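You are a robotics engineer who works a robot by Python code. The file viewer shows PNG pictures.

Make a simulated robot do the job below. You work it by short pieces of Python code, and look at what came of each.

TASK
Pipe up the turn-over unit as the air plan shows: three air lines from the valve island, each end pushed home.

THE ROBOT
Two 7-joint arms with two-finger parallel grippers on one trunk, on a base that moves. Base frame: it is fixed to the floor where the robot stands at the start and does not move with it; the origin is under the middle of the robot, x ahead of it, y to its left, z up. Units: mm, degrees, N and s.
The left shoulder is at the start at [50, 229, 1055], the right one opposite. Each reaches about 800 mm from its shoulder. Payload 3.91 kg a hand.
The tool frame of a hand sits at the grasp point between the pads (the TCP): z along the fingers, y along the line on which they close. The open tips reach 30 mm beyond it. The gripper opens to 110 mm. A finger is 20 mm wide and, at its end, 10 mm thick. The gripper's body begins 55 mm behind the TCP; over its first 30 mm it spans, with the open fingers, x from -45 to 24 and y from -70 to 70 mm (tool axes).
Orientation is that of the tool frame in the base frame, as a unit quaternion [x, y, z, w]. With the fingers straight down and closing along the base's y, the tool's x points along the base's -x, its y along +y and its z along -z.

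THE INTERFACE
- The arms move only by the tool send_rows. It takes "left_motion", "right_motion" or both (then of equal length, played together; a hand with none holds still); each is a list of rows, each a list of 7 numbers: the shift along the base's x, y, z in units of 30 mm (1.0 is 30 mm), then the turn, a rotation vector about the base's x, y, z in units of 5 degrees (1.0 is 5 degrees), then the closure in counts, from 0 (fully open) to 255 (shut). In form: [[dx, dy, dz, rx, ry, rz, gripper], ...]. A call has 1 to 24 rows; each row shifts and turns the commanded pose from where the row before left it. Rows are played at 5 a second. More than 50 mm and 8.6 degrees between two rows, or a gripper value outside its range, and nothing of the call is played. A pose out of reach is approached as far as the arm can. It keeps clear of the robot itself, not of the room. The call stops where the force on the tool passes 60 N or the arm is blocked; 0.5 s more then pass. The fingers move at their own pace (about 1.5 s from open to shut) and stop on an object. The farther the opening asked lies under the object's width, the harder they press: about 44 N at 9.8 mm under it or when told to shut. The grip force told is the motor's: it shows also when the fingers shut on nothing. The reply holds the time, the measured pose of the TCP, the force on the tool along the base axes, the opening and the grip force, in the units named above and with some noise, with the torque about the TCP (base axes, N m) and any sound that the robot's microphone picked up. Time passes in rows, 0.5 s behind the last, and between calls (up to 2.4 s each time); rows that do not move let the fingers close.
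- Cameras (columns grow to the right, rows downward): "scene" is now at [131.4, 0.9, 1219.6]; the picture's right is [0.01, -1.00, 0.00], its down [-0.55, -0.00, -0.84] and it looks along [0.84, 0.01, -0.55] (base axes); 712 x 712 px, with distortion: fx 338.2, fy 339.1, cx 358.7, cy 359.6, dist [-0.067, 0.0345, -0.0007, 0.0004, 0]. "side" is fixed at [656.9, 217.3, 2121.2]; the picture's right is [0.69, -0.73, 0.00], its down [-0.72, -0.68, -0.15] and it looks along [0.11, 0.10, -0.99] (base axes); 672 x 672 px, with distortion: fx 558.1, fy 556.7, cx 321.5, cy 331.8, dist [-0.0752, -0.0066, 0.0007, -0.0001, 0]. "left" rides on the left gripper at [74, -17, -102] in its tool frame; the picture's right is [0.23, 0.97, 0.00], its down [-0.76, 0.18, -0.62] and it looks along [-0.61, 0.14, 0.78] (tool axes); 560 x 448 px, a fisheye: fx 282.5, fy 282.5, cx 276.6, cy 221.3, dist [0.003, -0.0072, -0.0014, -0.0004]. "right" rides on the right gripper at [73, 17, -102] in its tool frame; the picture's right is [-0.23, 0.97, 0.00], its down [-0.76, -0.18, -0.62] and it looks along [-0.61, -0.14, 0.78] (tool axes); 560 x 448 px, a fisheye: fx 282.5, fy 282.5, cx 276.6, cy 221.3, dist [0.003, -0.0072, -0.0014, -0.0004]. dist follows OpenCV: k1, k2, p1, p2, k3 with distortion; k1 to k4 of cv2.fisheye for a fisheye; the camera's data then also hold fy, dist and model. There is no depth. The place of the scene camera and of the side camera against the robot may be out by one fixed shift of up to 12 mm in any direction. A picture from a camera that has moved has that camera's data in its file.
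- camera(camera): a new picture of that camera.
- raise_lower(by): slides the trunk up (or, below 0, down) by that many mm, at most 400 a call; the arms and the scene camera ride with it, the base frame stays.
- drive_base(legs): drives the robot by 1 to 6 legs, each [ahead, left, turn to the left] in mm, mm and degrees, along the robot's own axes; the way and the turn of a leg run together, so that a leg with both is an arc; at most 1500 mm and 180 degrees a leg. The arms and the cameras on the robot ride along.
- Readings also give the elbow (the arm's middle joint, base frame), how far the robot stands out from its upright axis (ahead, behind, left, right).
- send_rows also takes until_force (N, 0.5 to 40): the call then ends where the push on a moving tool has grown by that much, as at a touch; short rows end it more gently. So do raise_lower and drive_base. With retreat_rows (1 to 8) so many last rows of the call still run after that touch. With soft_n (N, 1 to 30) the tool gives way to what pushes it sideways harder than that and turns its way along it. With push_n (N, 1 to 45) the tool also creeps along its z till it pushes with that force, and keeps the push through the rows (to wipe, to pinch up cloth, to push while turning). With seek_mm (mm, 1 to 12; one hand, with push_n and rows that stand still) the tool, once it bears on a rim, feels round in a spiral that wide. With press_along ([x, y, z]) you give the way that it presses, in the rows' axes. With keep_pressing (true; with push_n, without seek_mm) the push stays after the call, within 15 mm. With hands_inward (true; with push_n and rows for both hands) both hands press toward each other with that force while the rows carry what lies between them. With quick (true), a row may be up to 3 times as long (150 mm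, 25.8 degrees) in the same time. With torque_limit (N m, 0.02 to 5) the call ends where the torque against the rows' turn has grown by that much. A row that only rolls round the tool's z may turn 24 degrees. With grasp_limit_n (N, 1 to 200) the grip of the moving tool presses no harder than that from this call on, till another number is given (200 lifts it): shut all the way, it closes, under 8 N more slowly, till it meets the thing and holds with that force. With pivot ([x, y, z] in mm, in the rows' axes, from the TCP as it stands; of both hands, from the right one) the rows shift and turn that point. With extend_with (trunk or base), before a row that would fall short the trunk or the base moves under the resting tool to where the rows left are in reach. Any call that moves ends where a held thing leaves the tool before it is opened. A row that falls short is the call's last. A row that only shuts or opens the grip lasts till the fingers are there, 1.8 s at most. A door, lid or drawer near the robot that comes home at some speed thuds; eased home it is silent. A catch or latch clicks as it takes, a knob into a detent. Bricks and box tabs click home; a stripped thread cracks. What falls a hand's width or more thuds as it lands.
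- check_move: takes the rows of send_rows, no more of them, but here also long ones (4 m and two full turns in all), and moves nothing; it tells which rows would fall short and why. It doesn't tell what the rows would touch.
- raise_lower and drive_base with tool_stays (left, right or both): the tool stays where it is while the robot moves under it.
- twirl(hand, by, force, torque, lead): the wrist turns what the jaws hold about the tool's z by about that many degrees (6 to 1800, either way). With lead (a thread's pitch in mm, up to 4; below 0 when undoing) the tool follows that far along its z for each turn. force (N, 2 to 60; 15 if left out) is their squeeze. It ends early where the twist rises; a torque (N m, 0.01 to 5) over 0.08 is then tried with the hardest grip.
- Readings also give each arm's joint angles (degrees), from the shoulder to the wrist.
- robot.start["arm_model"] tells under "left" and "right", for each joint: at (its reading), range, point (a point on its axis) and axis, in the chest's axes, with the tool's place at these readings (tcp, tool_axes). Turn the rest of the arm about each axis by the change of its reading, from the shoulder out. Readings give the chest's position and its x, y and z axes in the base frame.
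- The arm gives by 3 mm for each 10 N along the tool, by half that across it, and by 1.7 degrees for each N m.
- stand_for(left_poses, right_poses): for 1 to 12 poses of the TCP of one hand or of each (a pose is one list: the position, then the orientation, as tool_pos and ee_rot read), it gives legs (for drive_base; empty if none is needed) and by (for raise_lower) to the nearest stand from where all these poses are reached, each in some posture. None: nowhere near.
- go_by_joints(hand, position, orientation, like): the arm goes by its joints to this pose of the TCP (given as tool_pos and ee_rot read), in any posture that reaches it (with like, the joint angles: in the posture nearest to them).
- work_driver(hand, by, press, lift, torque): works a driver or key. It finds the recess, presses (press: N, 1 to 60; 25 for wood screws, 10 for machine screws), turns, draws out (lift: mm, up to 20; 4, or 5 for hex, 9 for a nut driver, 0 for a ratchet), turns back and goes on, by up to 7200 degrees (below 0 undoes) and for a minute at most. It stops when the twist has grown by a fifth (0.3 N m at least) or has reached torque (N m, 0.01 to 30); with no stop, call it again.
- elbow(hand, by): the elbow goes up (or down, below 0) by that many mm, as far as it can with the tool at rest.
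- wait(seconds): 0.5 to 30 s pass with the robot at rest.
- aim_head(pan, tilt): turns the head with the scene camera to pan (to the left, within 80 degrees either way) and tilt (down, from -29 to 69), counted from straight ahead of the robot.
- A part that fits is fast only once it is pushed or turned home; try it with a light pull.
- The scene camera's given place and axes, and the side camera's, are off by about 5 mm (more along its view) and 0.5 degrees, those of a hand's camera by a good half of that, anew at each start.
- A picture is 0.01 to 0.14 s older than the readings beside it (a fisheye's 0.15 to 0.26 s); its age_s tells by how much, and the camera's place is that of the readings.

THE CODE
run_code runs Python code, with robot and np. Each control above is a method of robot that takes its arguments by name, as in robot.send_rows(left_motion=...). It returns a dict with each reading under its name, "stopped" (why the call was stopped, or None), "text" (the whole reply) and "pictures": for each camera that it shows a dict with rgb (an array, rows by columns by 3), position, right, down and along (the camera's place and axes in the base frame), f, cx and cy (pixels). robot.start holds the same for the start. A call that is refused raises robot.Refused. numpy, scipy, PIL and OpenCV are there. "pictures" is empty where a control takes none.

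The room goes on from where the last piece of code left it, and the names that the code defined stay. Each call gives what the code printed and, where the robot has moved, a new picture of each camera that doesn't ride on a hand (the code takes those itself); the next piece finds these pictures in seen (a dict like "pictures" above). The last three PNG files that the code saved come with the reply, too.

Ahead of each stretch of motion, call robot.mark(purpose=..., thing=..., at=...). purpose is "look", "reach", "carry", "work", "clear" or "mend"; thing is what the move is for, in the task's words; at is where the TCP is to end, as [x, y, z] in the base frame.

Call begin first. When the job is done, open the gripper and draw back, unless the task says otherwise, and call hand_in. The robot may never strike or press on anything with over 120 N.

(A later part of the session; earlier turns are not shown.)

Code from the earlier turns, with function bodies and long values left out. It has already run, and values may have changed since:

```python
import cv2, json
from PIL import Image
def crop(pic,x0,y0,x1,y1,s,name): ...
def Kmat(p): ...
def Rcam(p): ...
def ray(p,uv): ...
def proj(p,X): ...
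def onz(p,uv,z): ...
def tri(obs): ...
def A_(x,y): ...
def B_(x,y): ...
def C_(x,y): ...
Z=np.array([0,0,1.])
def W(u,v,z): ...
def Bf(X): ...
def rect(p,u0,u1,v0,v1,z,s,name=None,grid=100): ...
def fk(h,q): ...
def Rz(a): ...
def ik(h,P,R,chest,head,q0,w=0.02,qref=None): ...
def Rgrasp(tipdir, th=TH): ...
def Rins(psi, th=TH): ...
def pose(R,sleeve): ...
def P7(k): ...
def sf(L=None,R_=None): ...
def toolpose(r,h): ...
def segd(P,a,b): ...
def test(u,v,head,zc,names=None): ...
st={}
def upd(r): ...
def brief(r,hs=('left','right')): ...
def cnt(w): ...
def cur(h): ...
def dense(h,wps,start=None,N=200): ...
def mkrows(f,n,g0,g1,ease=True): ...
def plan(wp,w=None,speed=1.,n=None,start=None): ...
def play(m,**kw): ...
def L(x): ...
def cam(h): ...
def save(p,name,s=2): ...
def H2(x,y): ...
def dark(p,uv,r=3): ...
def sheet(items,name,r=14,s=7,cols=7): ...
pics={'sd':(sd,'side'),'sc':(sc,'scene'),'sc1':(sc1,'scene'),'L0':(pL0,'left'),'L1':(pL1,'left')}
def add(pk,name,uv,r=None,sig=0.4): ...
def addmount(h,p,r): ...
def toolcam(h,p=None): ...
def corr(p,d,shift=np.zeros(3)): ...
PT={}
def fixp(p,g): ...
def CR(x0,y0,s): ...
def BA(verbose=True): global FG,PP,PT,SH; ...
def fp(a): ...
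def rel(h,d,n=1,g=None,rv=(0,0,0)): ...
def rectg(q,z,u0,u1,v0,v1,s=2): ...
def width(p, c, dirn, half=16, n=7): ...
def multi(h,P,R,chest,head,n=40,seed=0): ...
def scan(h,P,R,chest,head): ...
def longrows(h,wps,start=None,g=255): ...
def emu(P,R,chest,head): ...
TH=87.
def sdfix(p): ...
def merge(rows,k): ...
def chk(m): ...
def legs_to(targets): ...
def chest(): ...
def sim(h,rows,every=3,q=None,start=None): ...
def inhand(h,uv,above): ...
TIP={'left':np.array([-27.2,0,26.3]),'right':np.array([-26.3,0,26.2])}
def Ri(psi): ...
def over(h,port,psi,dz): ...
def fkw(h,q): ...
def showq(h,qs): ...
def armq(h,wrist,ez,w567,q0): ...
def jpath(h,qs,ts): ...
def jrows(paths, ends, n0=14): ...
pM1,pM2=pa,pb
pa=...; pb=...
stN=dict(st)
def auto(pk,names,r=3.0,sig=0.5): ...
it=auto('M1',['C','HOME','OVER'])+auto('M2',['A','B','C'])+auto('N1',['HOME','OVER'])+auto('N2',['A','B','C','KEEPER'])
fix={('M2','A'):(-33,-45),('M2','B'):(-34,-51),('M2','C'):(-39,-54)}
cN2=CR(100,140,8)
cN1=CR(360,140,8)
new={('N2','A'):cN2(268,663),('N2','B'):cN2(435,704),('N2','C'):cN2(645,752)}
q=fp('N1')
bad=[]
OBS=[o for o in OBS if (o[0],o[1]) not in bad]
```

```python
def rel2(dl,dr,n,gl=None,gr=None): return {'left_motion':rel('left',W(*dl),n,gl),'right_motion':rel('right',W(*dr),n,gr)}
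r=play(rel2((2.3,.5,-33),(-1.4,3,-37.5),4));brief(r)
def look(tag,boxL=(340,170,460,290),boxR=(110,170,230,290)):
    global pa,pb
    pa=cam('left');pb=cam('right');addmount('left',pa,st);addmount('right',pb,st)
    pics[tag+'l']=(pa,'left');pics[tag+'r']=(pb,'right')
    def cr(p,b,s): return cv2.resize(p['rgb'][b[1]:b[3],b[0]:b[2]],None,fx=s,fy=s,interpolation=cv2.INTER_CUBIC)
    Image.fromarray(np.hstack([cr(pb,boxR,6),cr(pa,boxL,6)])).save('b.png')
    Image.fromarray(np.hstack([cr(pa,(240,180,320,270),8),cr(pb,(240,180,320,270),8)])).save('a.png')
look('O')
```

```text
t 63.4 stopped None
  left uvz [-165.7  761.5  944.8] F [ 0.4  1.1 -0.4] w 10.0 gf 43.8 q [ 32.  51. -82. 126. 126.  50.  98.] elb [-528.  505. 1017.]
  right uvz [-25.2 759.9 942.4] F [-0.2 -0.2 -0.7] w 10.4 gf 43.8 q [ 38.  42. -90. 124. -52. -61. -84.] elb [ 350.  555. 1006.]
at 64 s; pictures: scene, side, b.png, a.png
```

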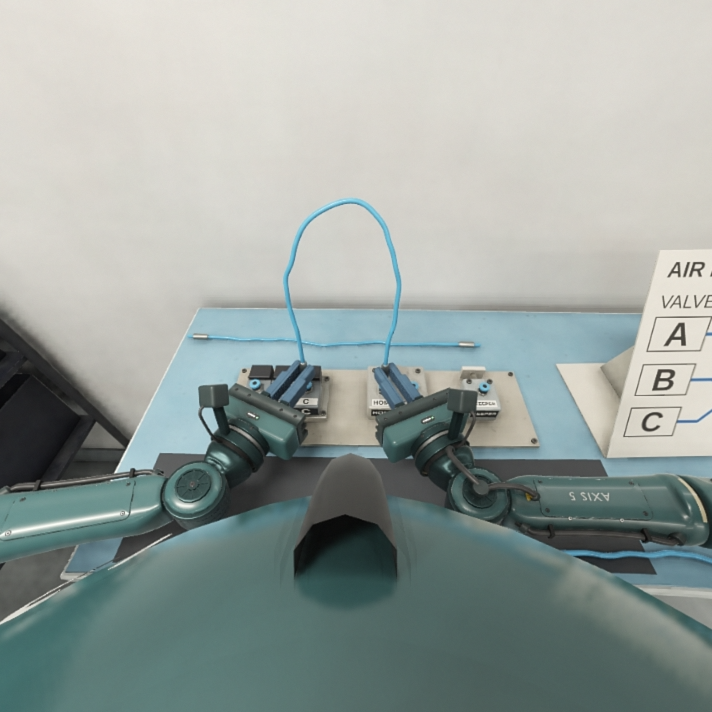

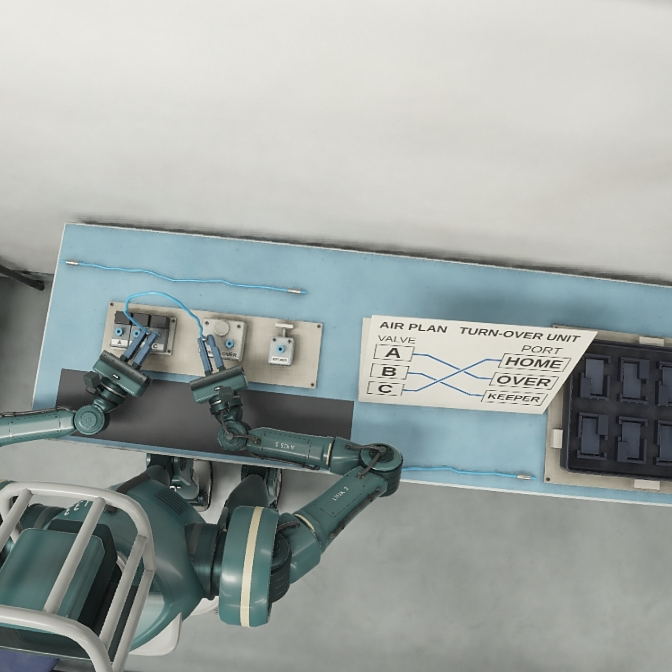

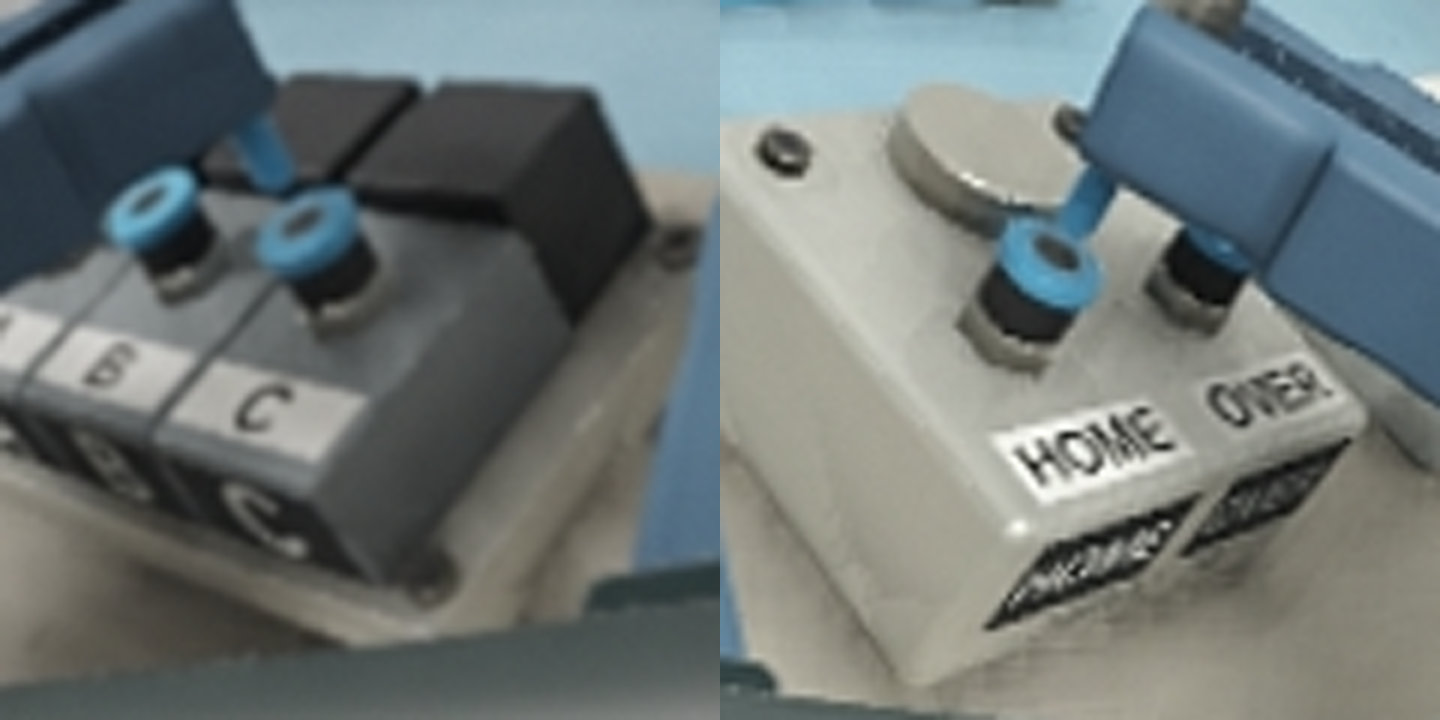

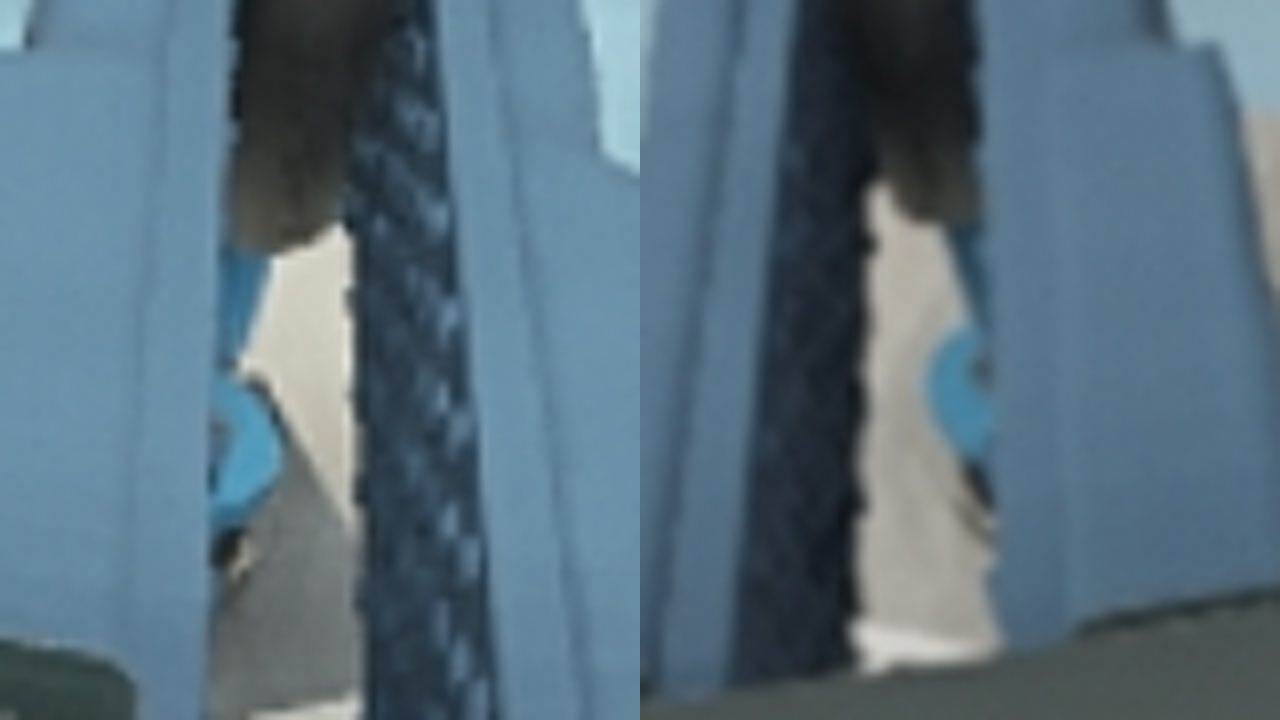

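```python
AX=np.array([-np.sin(np.radians(TH)),0,np.cos(np.radians(TH))])
def offs(h,port,own,opp,uv_port,uv_tip,uv_ringedge):
    o='right' if h=='left' else 'left';q=fixp(opp,o);P=PT[port]
    d=P-q['position'];dh=d*[1,1,0];D=np.linalg.norm(dh);dh/=D;n1=np.cross(Z,dh)
    def at(uv): r_=ray(q,uv);return q['position']+r_*D/(r_@dh)
    e=at(uv_port)-at(uv_tip);e1=e@n1;gap=-e[2]
    # own camera: ring edge against where it would be if the port lay on the tip's axis
    tc=fixp(toolcam(h),h);T,R=cur(h);c=TIP[h]+AX*(gap+1.2);dd=c-tc['position'];dd/=np.linalg.norm(dd)
    sgn=1 if h=='left' else -1
    r_=ray(tc,uv_ringedge);X=tc['position']+r_*((c-tc['position'])@AX)/(r_@AX)
    dp=dd-AX*(dd@AX);dp/=np.linalg.norm(dp);n2=np.cross(AX,dp);n2*=np.sign(n2[1])*sgn
    e2=(X-c)@n2-8.0;n2w=R@n2
    sol=np.linalg.solve(np.array([n1[:2],n2w[:2]]),[e1,e2])
    out=Bf([*sol,0]);print(h,port,'e1 %.2f e2 %.2f gap %.1f'%(e1,e2,gap),'move by (u,v)',out[:2].round(2));return out,gap
cOr=CR(110,170,6);cOl=CR(340-120,170,6);cA=CR(240,180,8);cB=CR(240-80,180,8)
oL=offs('left','C',pa,pb,cOr(304,223),cOr(277,181),cA(283,455))
oR=offs('right','HOME',pb,pa,cOl(1057,252),cOl(1070,226),cB(925,385))
for h in('left','right'): T,R=cur(h);print(Bf(T+R@TIP[h]),Bf(R@AX)*100)
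```

```text
left C e1 -0.25 e2 -0.00 gap 8.0 move by (u,v) [0.1 0.2]
right HOME e1 -0.31 e2 -0.51 gap 4.5 move by (u,v) [ 0.6 -0. ]
[-155.3  783.9  916.2] [  -0.8   -0.  -100. ]
[-35.7 782.2 914.6] [  -0.1   -0.7 -100. ]
at 64 s; pictures: none, as the robot has not moved
```

```python
def tipz(h): T,R=cur(h);return Bf(T+R@TIP[h])
def tail(r): 
    t=r['text'].split('\n');print('   |',[x for x in t if any(k in x.lower() for k in('sound','click','heard','stopped','felt','sank','push','mean'))])
robot.mark(purpose='work',thing='first air line, end into valve C',at=L(cur('left')[0]-Z*22))
r=play({'left_motion':rel('left',[0,0,-24],12)},until_force=8);brief(r,['left']);tail(r);print(tipz('left'),r['left_wrist_torque'])
look('P')
```

```text
STOP stopped in row 9 (left hand): the force on the tool changed by as much as was asked; the commanded pose now lies on the row's line, as far along as the tool got
t 66.1 stopped stopped in row 9 (left hand): the force on the tool changed by as much as was asked; the commanded pose now lies on the row's line, as far along as the tool got
  left uvz [-165.   760.6  937. ] F [-3.3 -0.1 -0.5] w 10.0 gf 44.3 q [ 31.  50. -82. 124. 124.  51.  99.] elb [-524.  504. 1013.]
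   | ["stopped in row 9 (left hand): the force on the tool changed by as much as was asked; the commanded pose now lies on the row's line, as far along as the tool got"]
[-155.   783.2  908.4] [0.04, 0.07, 0.06]
at 66 s; pictures: scene, side, b.png, a.png
```

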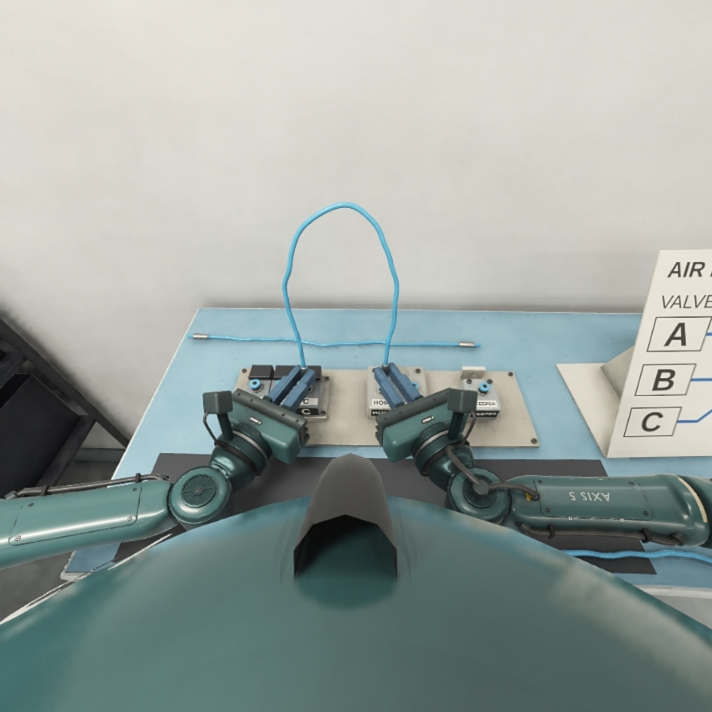

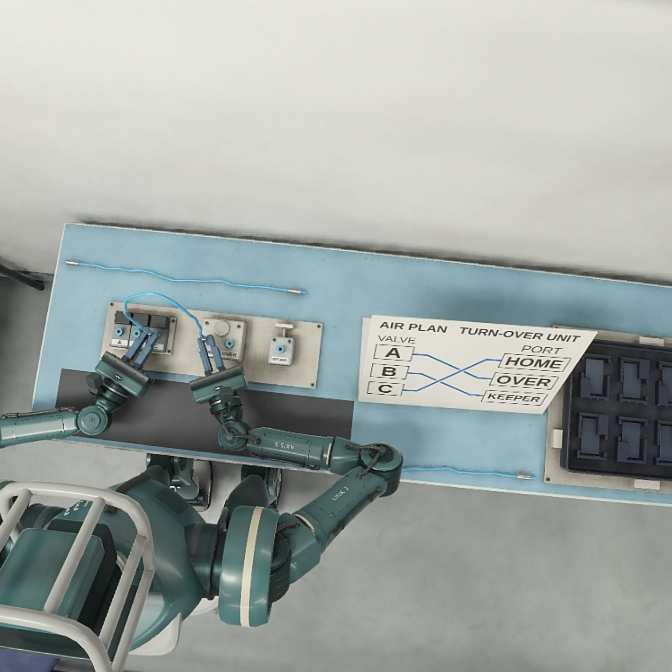

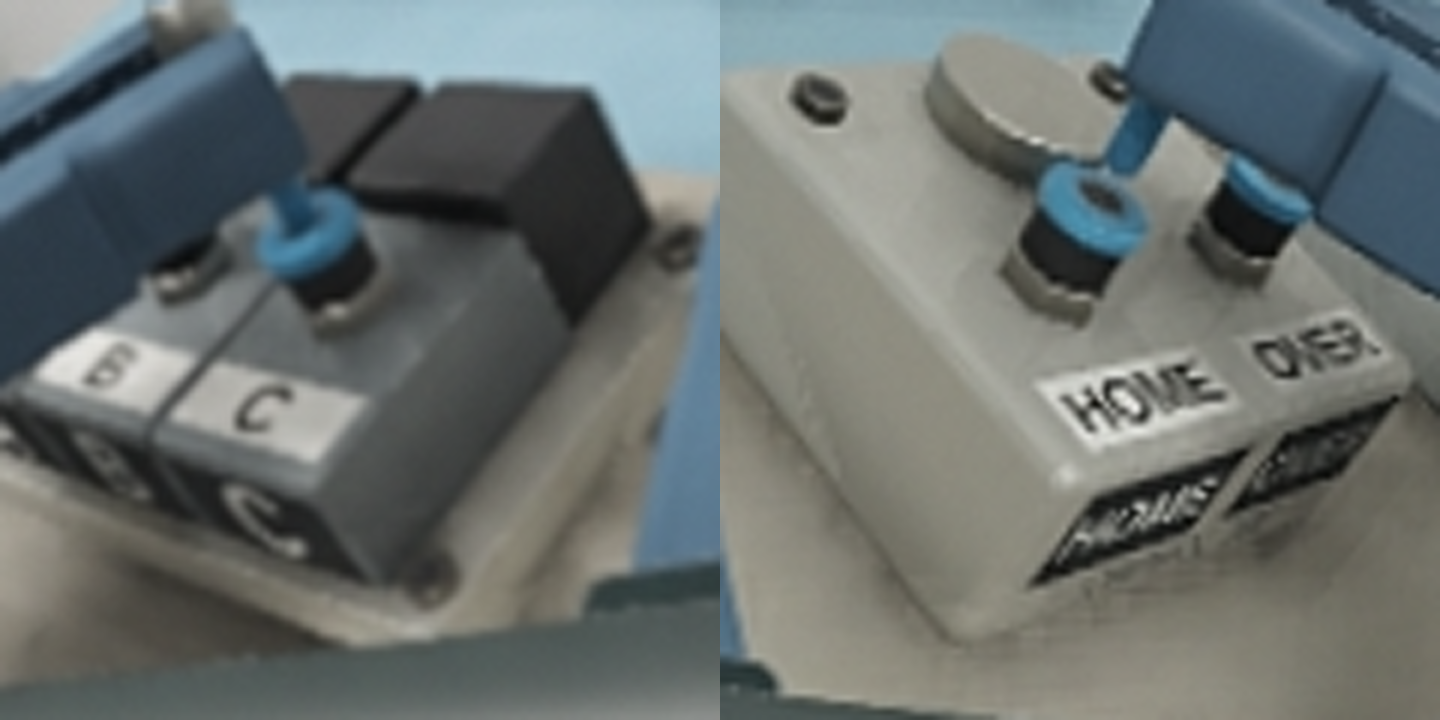

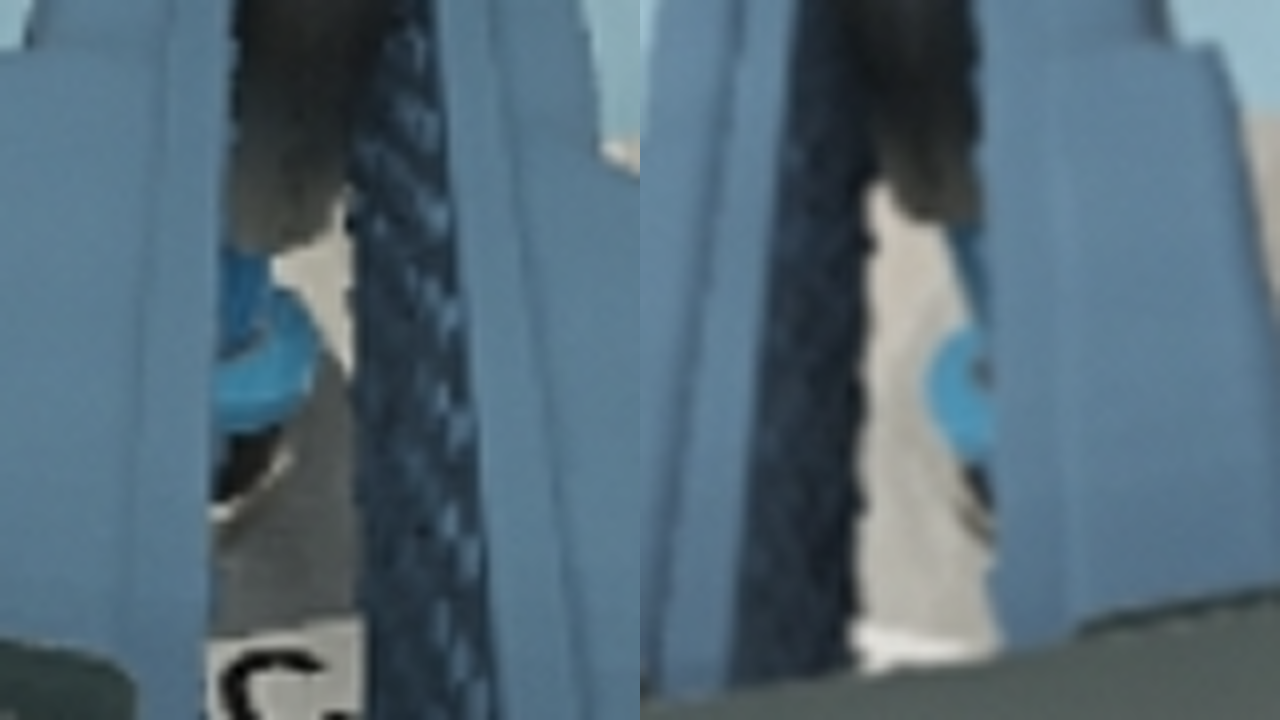

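```python
rows=rel('left',W(-.4,0,0),1)+rel('left',[0,0,0],7)
r=play({'left_motion':rows},push_n=20,press_along=[0,0,-1]);brief(r,['left']);print(r['text'].split('head pan')[1]);print(tipz('left'),r['left_wrist_torque'])
look('Q')
```

```text
t 68.0 stopped None
  left uvz [-165.1  760.4  924.2] F [-6.2 -3.  18.3] w 10.0 gf 44.2 q [ 29.  49. -82. 121. 119.  50. 103.] elb [-517.  496. 1007.]
, tilt: [0.1, 48.0]
heard: snap
stops so far: 1
[-154.8  783.5  896. ] [0.09, -0.24, 0.1]
at 68 s; pictures: scene, side, b.png, a.png
```

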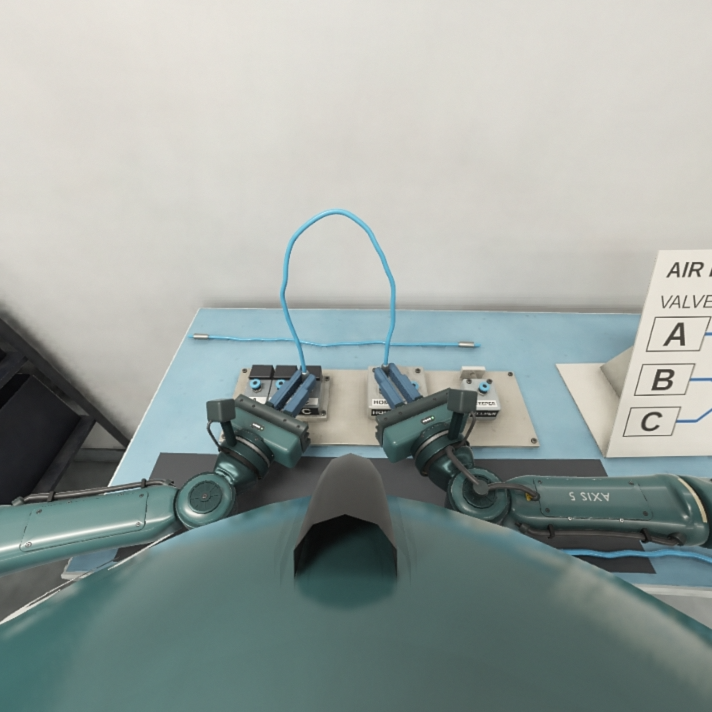

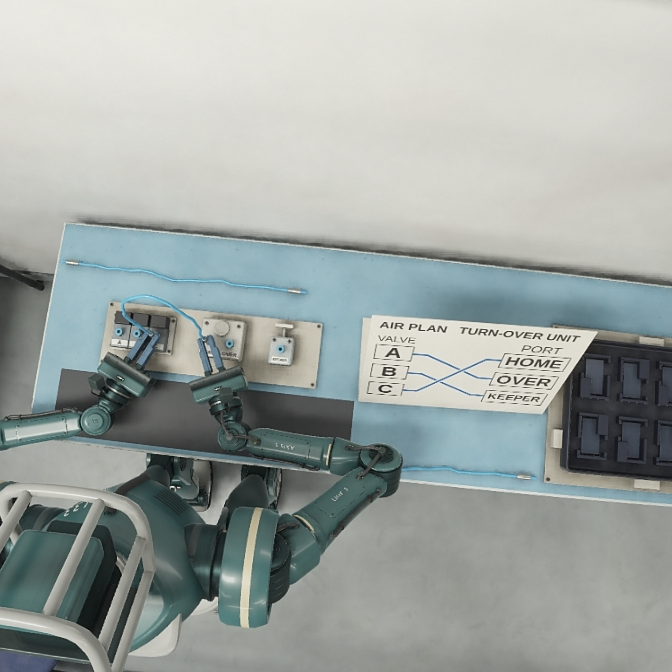

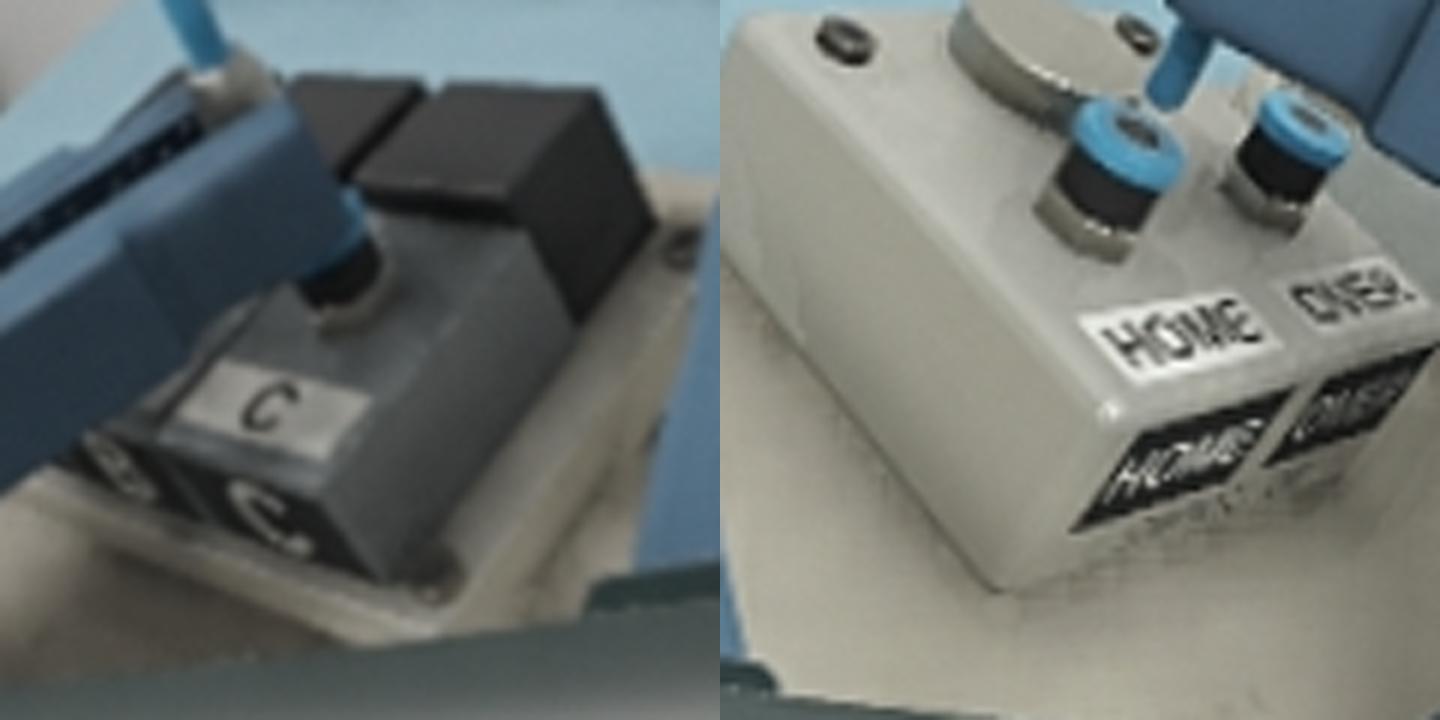

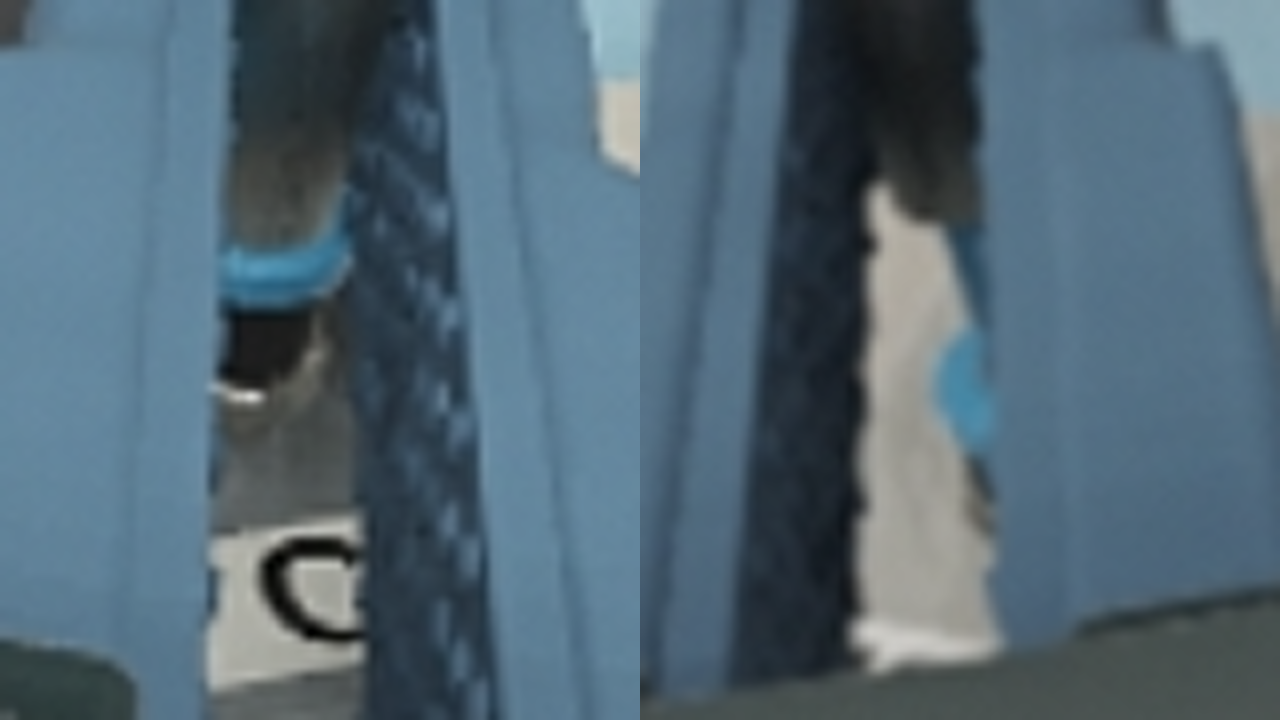

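```python
r=upd(robot.wait(seconds=0.5)) if False else None
rows=rel('left',W(-.7,-.4,4.0),3)+rel('left',[0,0,0],2)
r=play({'left_motion':rows});brief(r,['left']);print(r['text'].split('head pan')[1]);print(tipz('left'),r['left_wrist_torque'])
look('Q2')
```

```text
t 69.4 stopped None
  left uvz [-165.2  760.6  924.3] F [-4.7 -1.8 10.7] w 10.0 gf 44.3 q [ 29.  49. -82. 122. 120.  50. 102.] elb [-522.  497. 1007.]
, tilt: [0.1, 48.0]
stops so far: 1
[-154.9  783.5  896. ] [0.07, -0.2, 0.09]
at 70 s; pictures: scene, side, b.png, a.png
```

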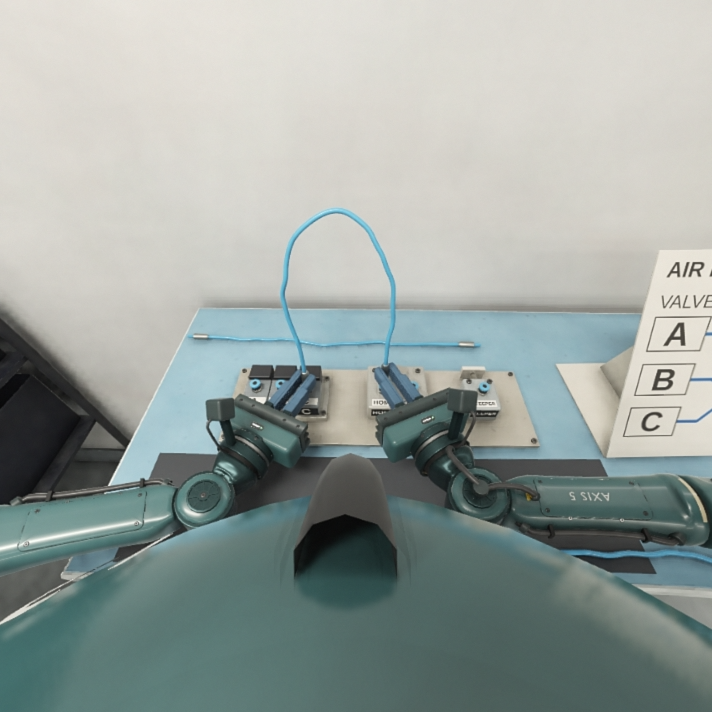

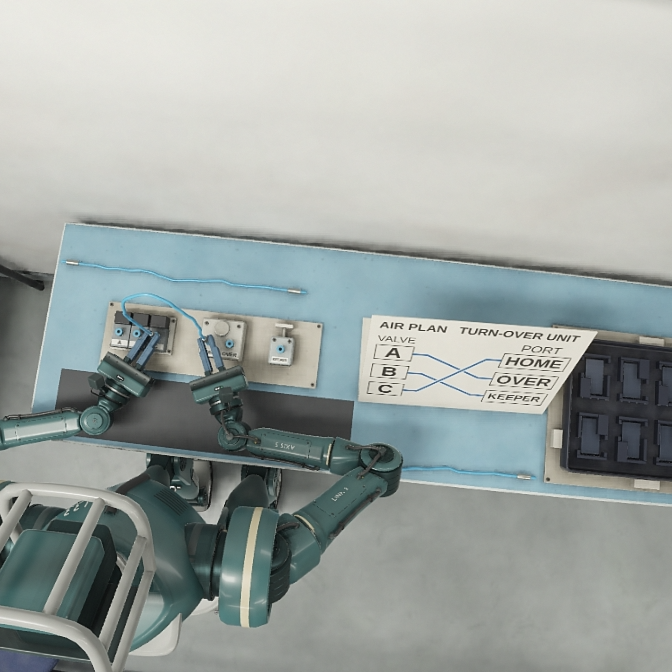

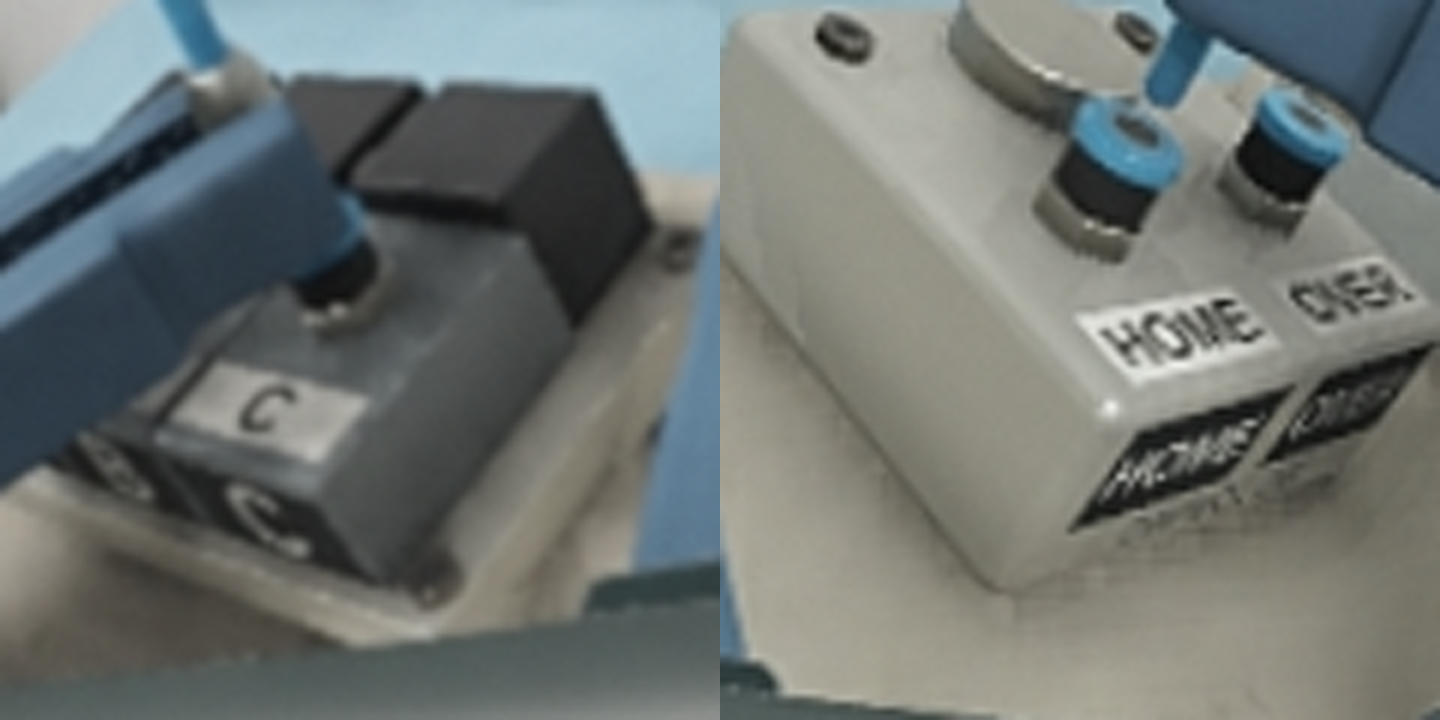

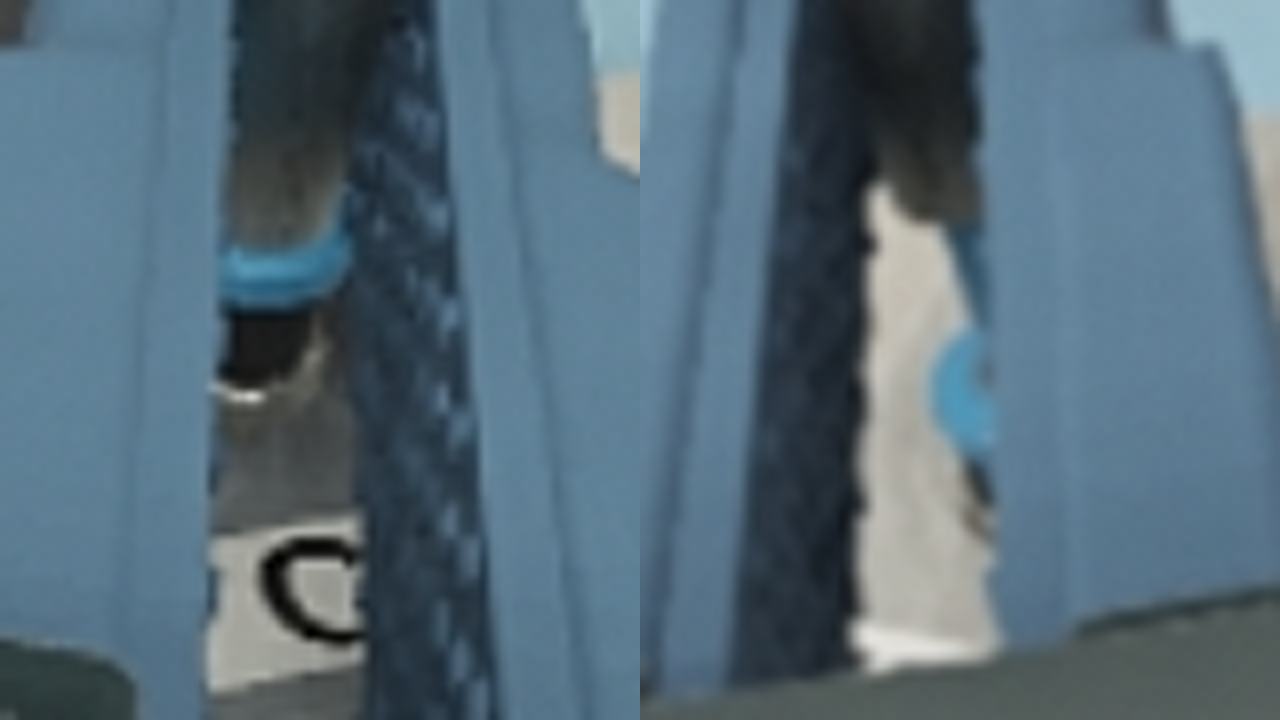

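```python
rows=rel('left',W(-1.0,-.4,9.5),4)+rel('left',[0,0,0],2)
r=play({'left_motion':rows});brief(r,['left']);print(r['text'].split('head pan')[1]);print(tipz('left'),r['left_wrist_torque'])
look('Q3')
```

```text
t 70.9 stopped None
  left uvz [-165.7  759.6  924.8] F [ 1.3  3.  -5.5] w 10.0 gf 44.3 q [ 30.  50. -82. 123. 122.  49. 100.] elb [-525.  498. 1009.]
, tilt: [0.1, 48.0]
stops so far: 1
[-155.5  781.8  895.9] [-0.04, 0.01, 0.01]
at 71 s; pictures: scene, side, b.png, a.png
```

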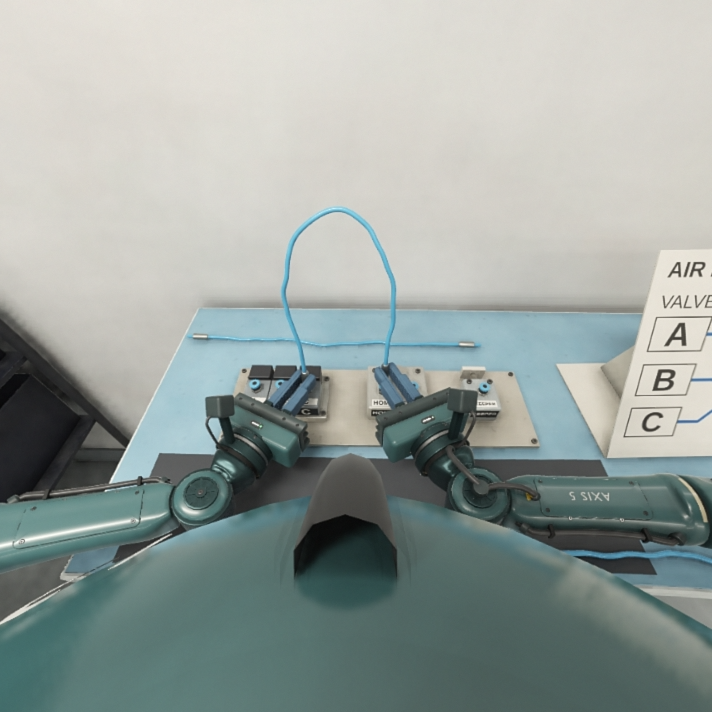

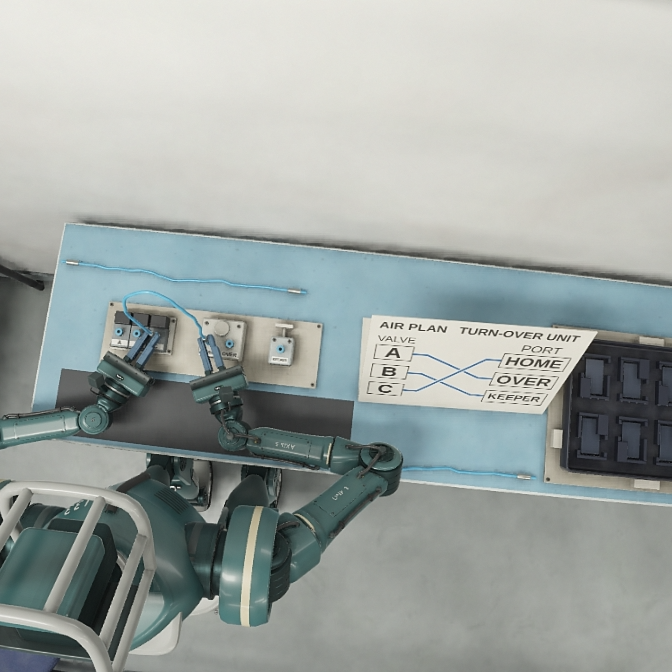

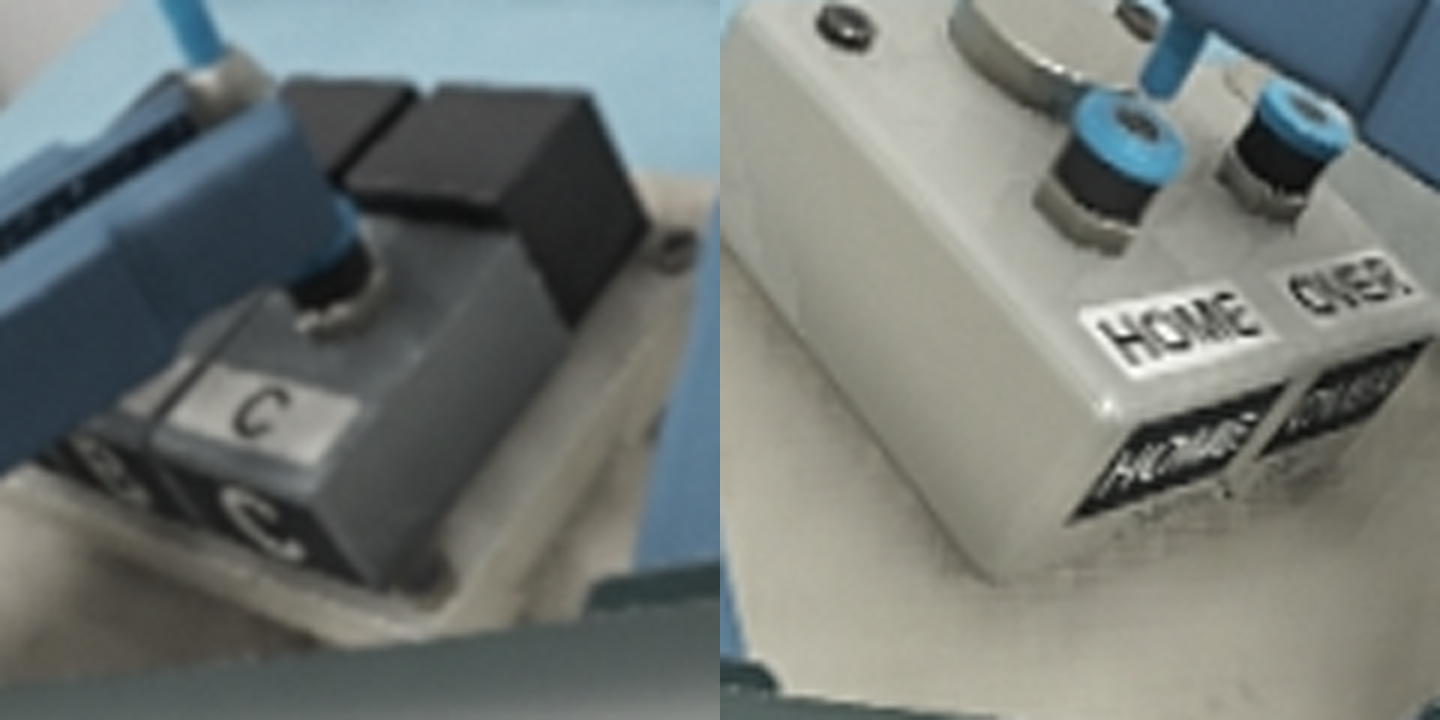

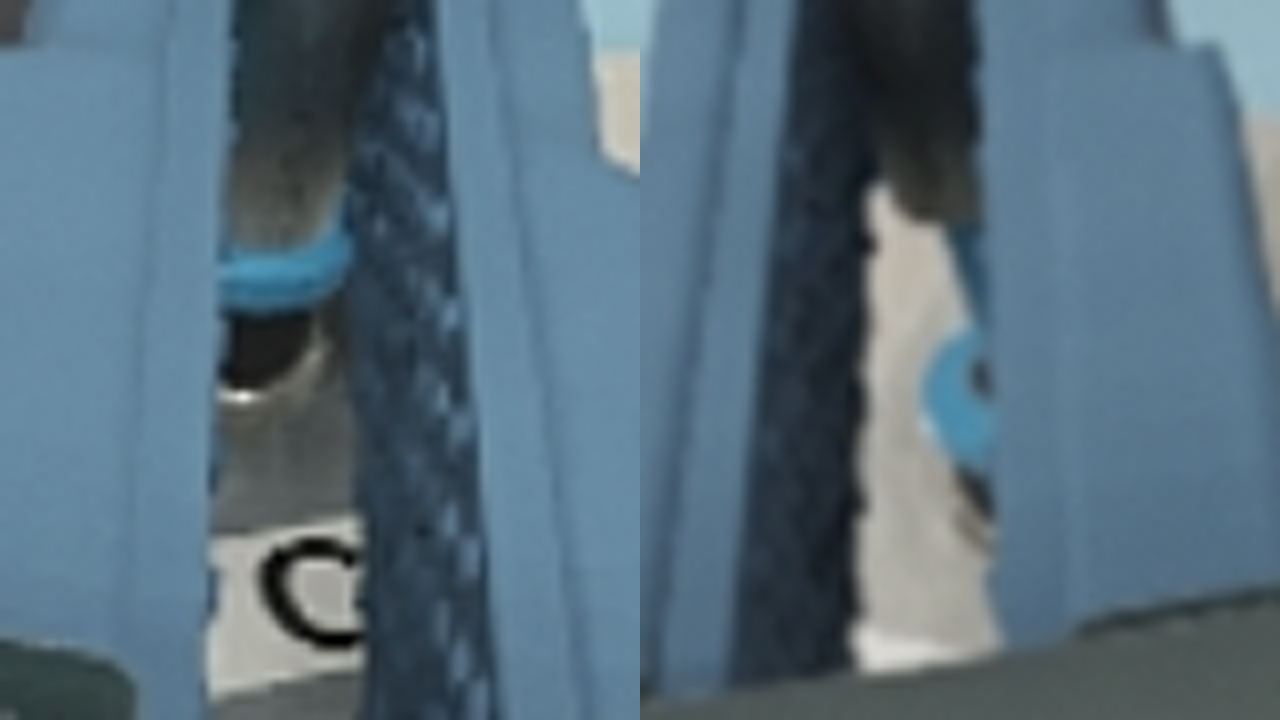

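```python
r=play({'left_motion':rel('left',W(0,.3,2.8),1)+rel('left',[0,0,0],2)});brief(r,['left']);print(tipz('left'))
if Bf(r['left_force'])[2]<-7 and tipz('left')[2]<898:
    robot.mark(purpose='work',thing='first air line, end into port HOME',at=L(cur('right')[0]-Z*18.5))
    r=play(rel2((.5,.3,-6),(.3,0,-3),2));brief(r)
    r=play({'right_motion':rel('right',[0,0,0],9)},push_n=20,press_along=[0,0,-1]);brief(r);print(r['text'].split('head pan')[1]);print(tipz('right'))
    look('Q4')
```

```text
t 71.9 stopped None
  left uvz [-165.7  759.7  925.3] F [ 1.3  4.  -9.7] w 10.0 gf 44.1 q [ 30.  50. -82. 123. 123.  49. 100.] elb [-522.  500. 1010.]
[-155.6  781.7  896.2]
t 72.8 stopped None
  left uvz [-165.7  759.4  925. ] F [-3.  2.  1.] w 10.0 gf 44.1 q [ 29.  49. -82. 122. 121.  49. 101.] elb [-520.  496. 1007.]
  right uvz [-26.1 760.5 941.6] F [-0.1 -0.1 -0.1] w 10.4 gf 44.2 q [ 38.  42. -90. 123. -52. -61. -84.] elb [ 350.  557. 1003.]
t 74.9 stopped None
  left uvz [-165.7  759.3  925. ] F [-2.6  3.5 -1.4] w 10.0 gf 44.1 q [ 29.  49. -81. 122. 121.  49. 101.] elb [-520.  496. 1007.]
  right uvz [-23.4 758.8 923.7] F [ 4.8 -4.6 19.5] w 10.4 gf 43.6 q [ 36.  41. -91. 120. -57. -60. -80.] elb [346. 547. 997.]
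, tilt: [0.1, 48.0]
heard: snap
stops so far: 1
[-34.  781.8 896.5]
at 75 s; pictures: scene, side, b.png, a.png
```

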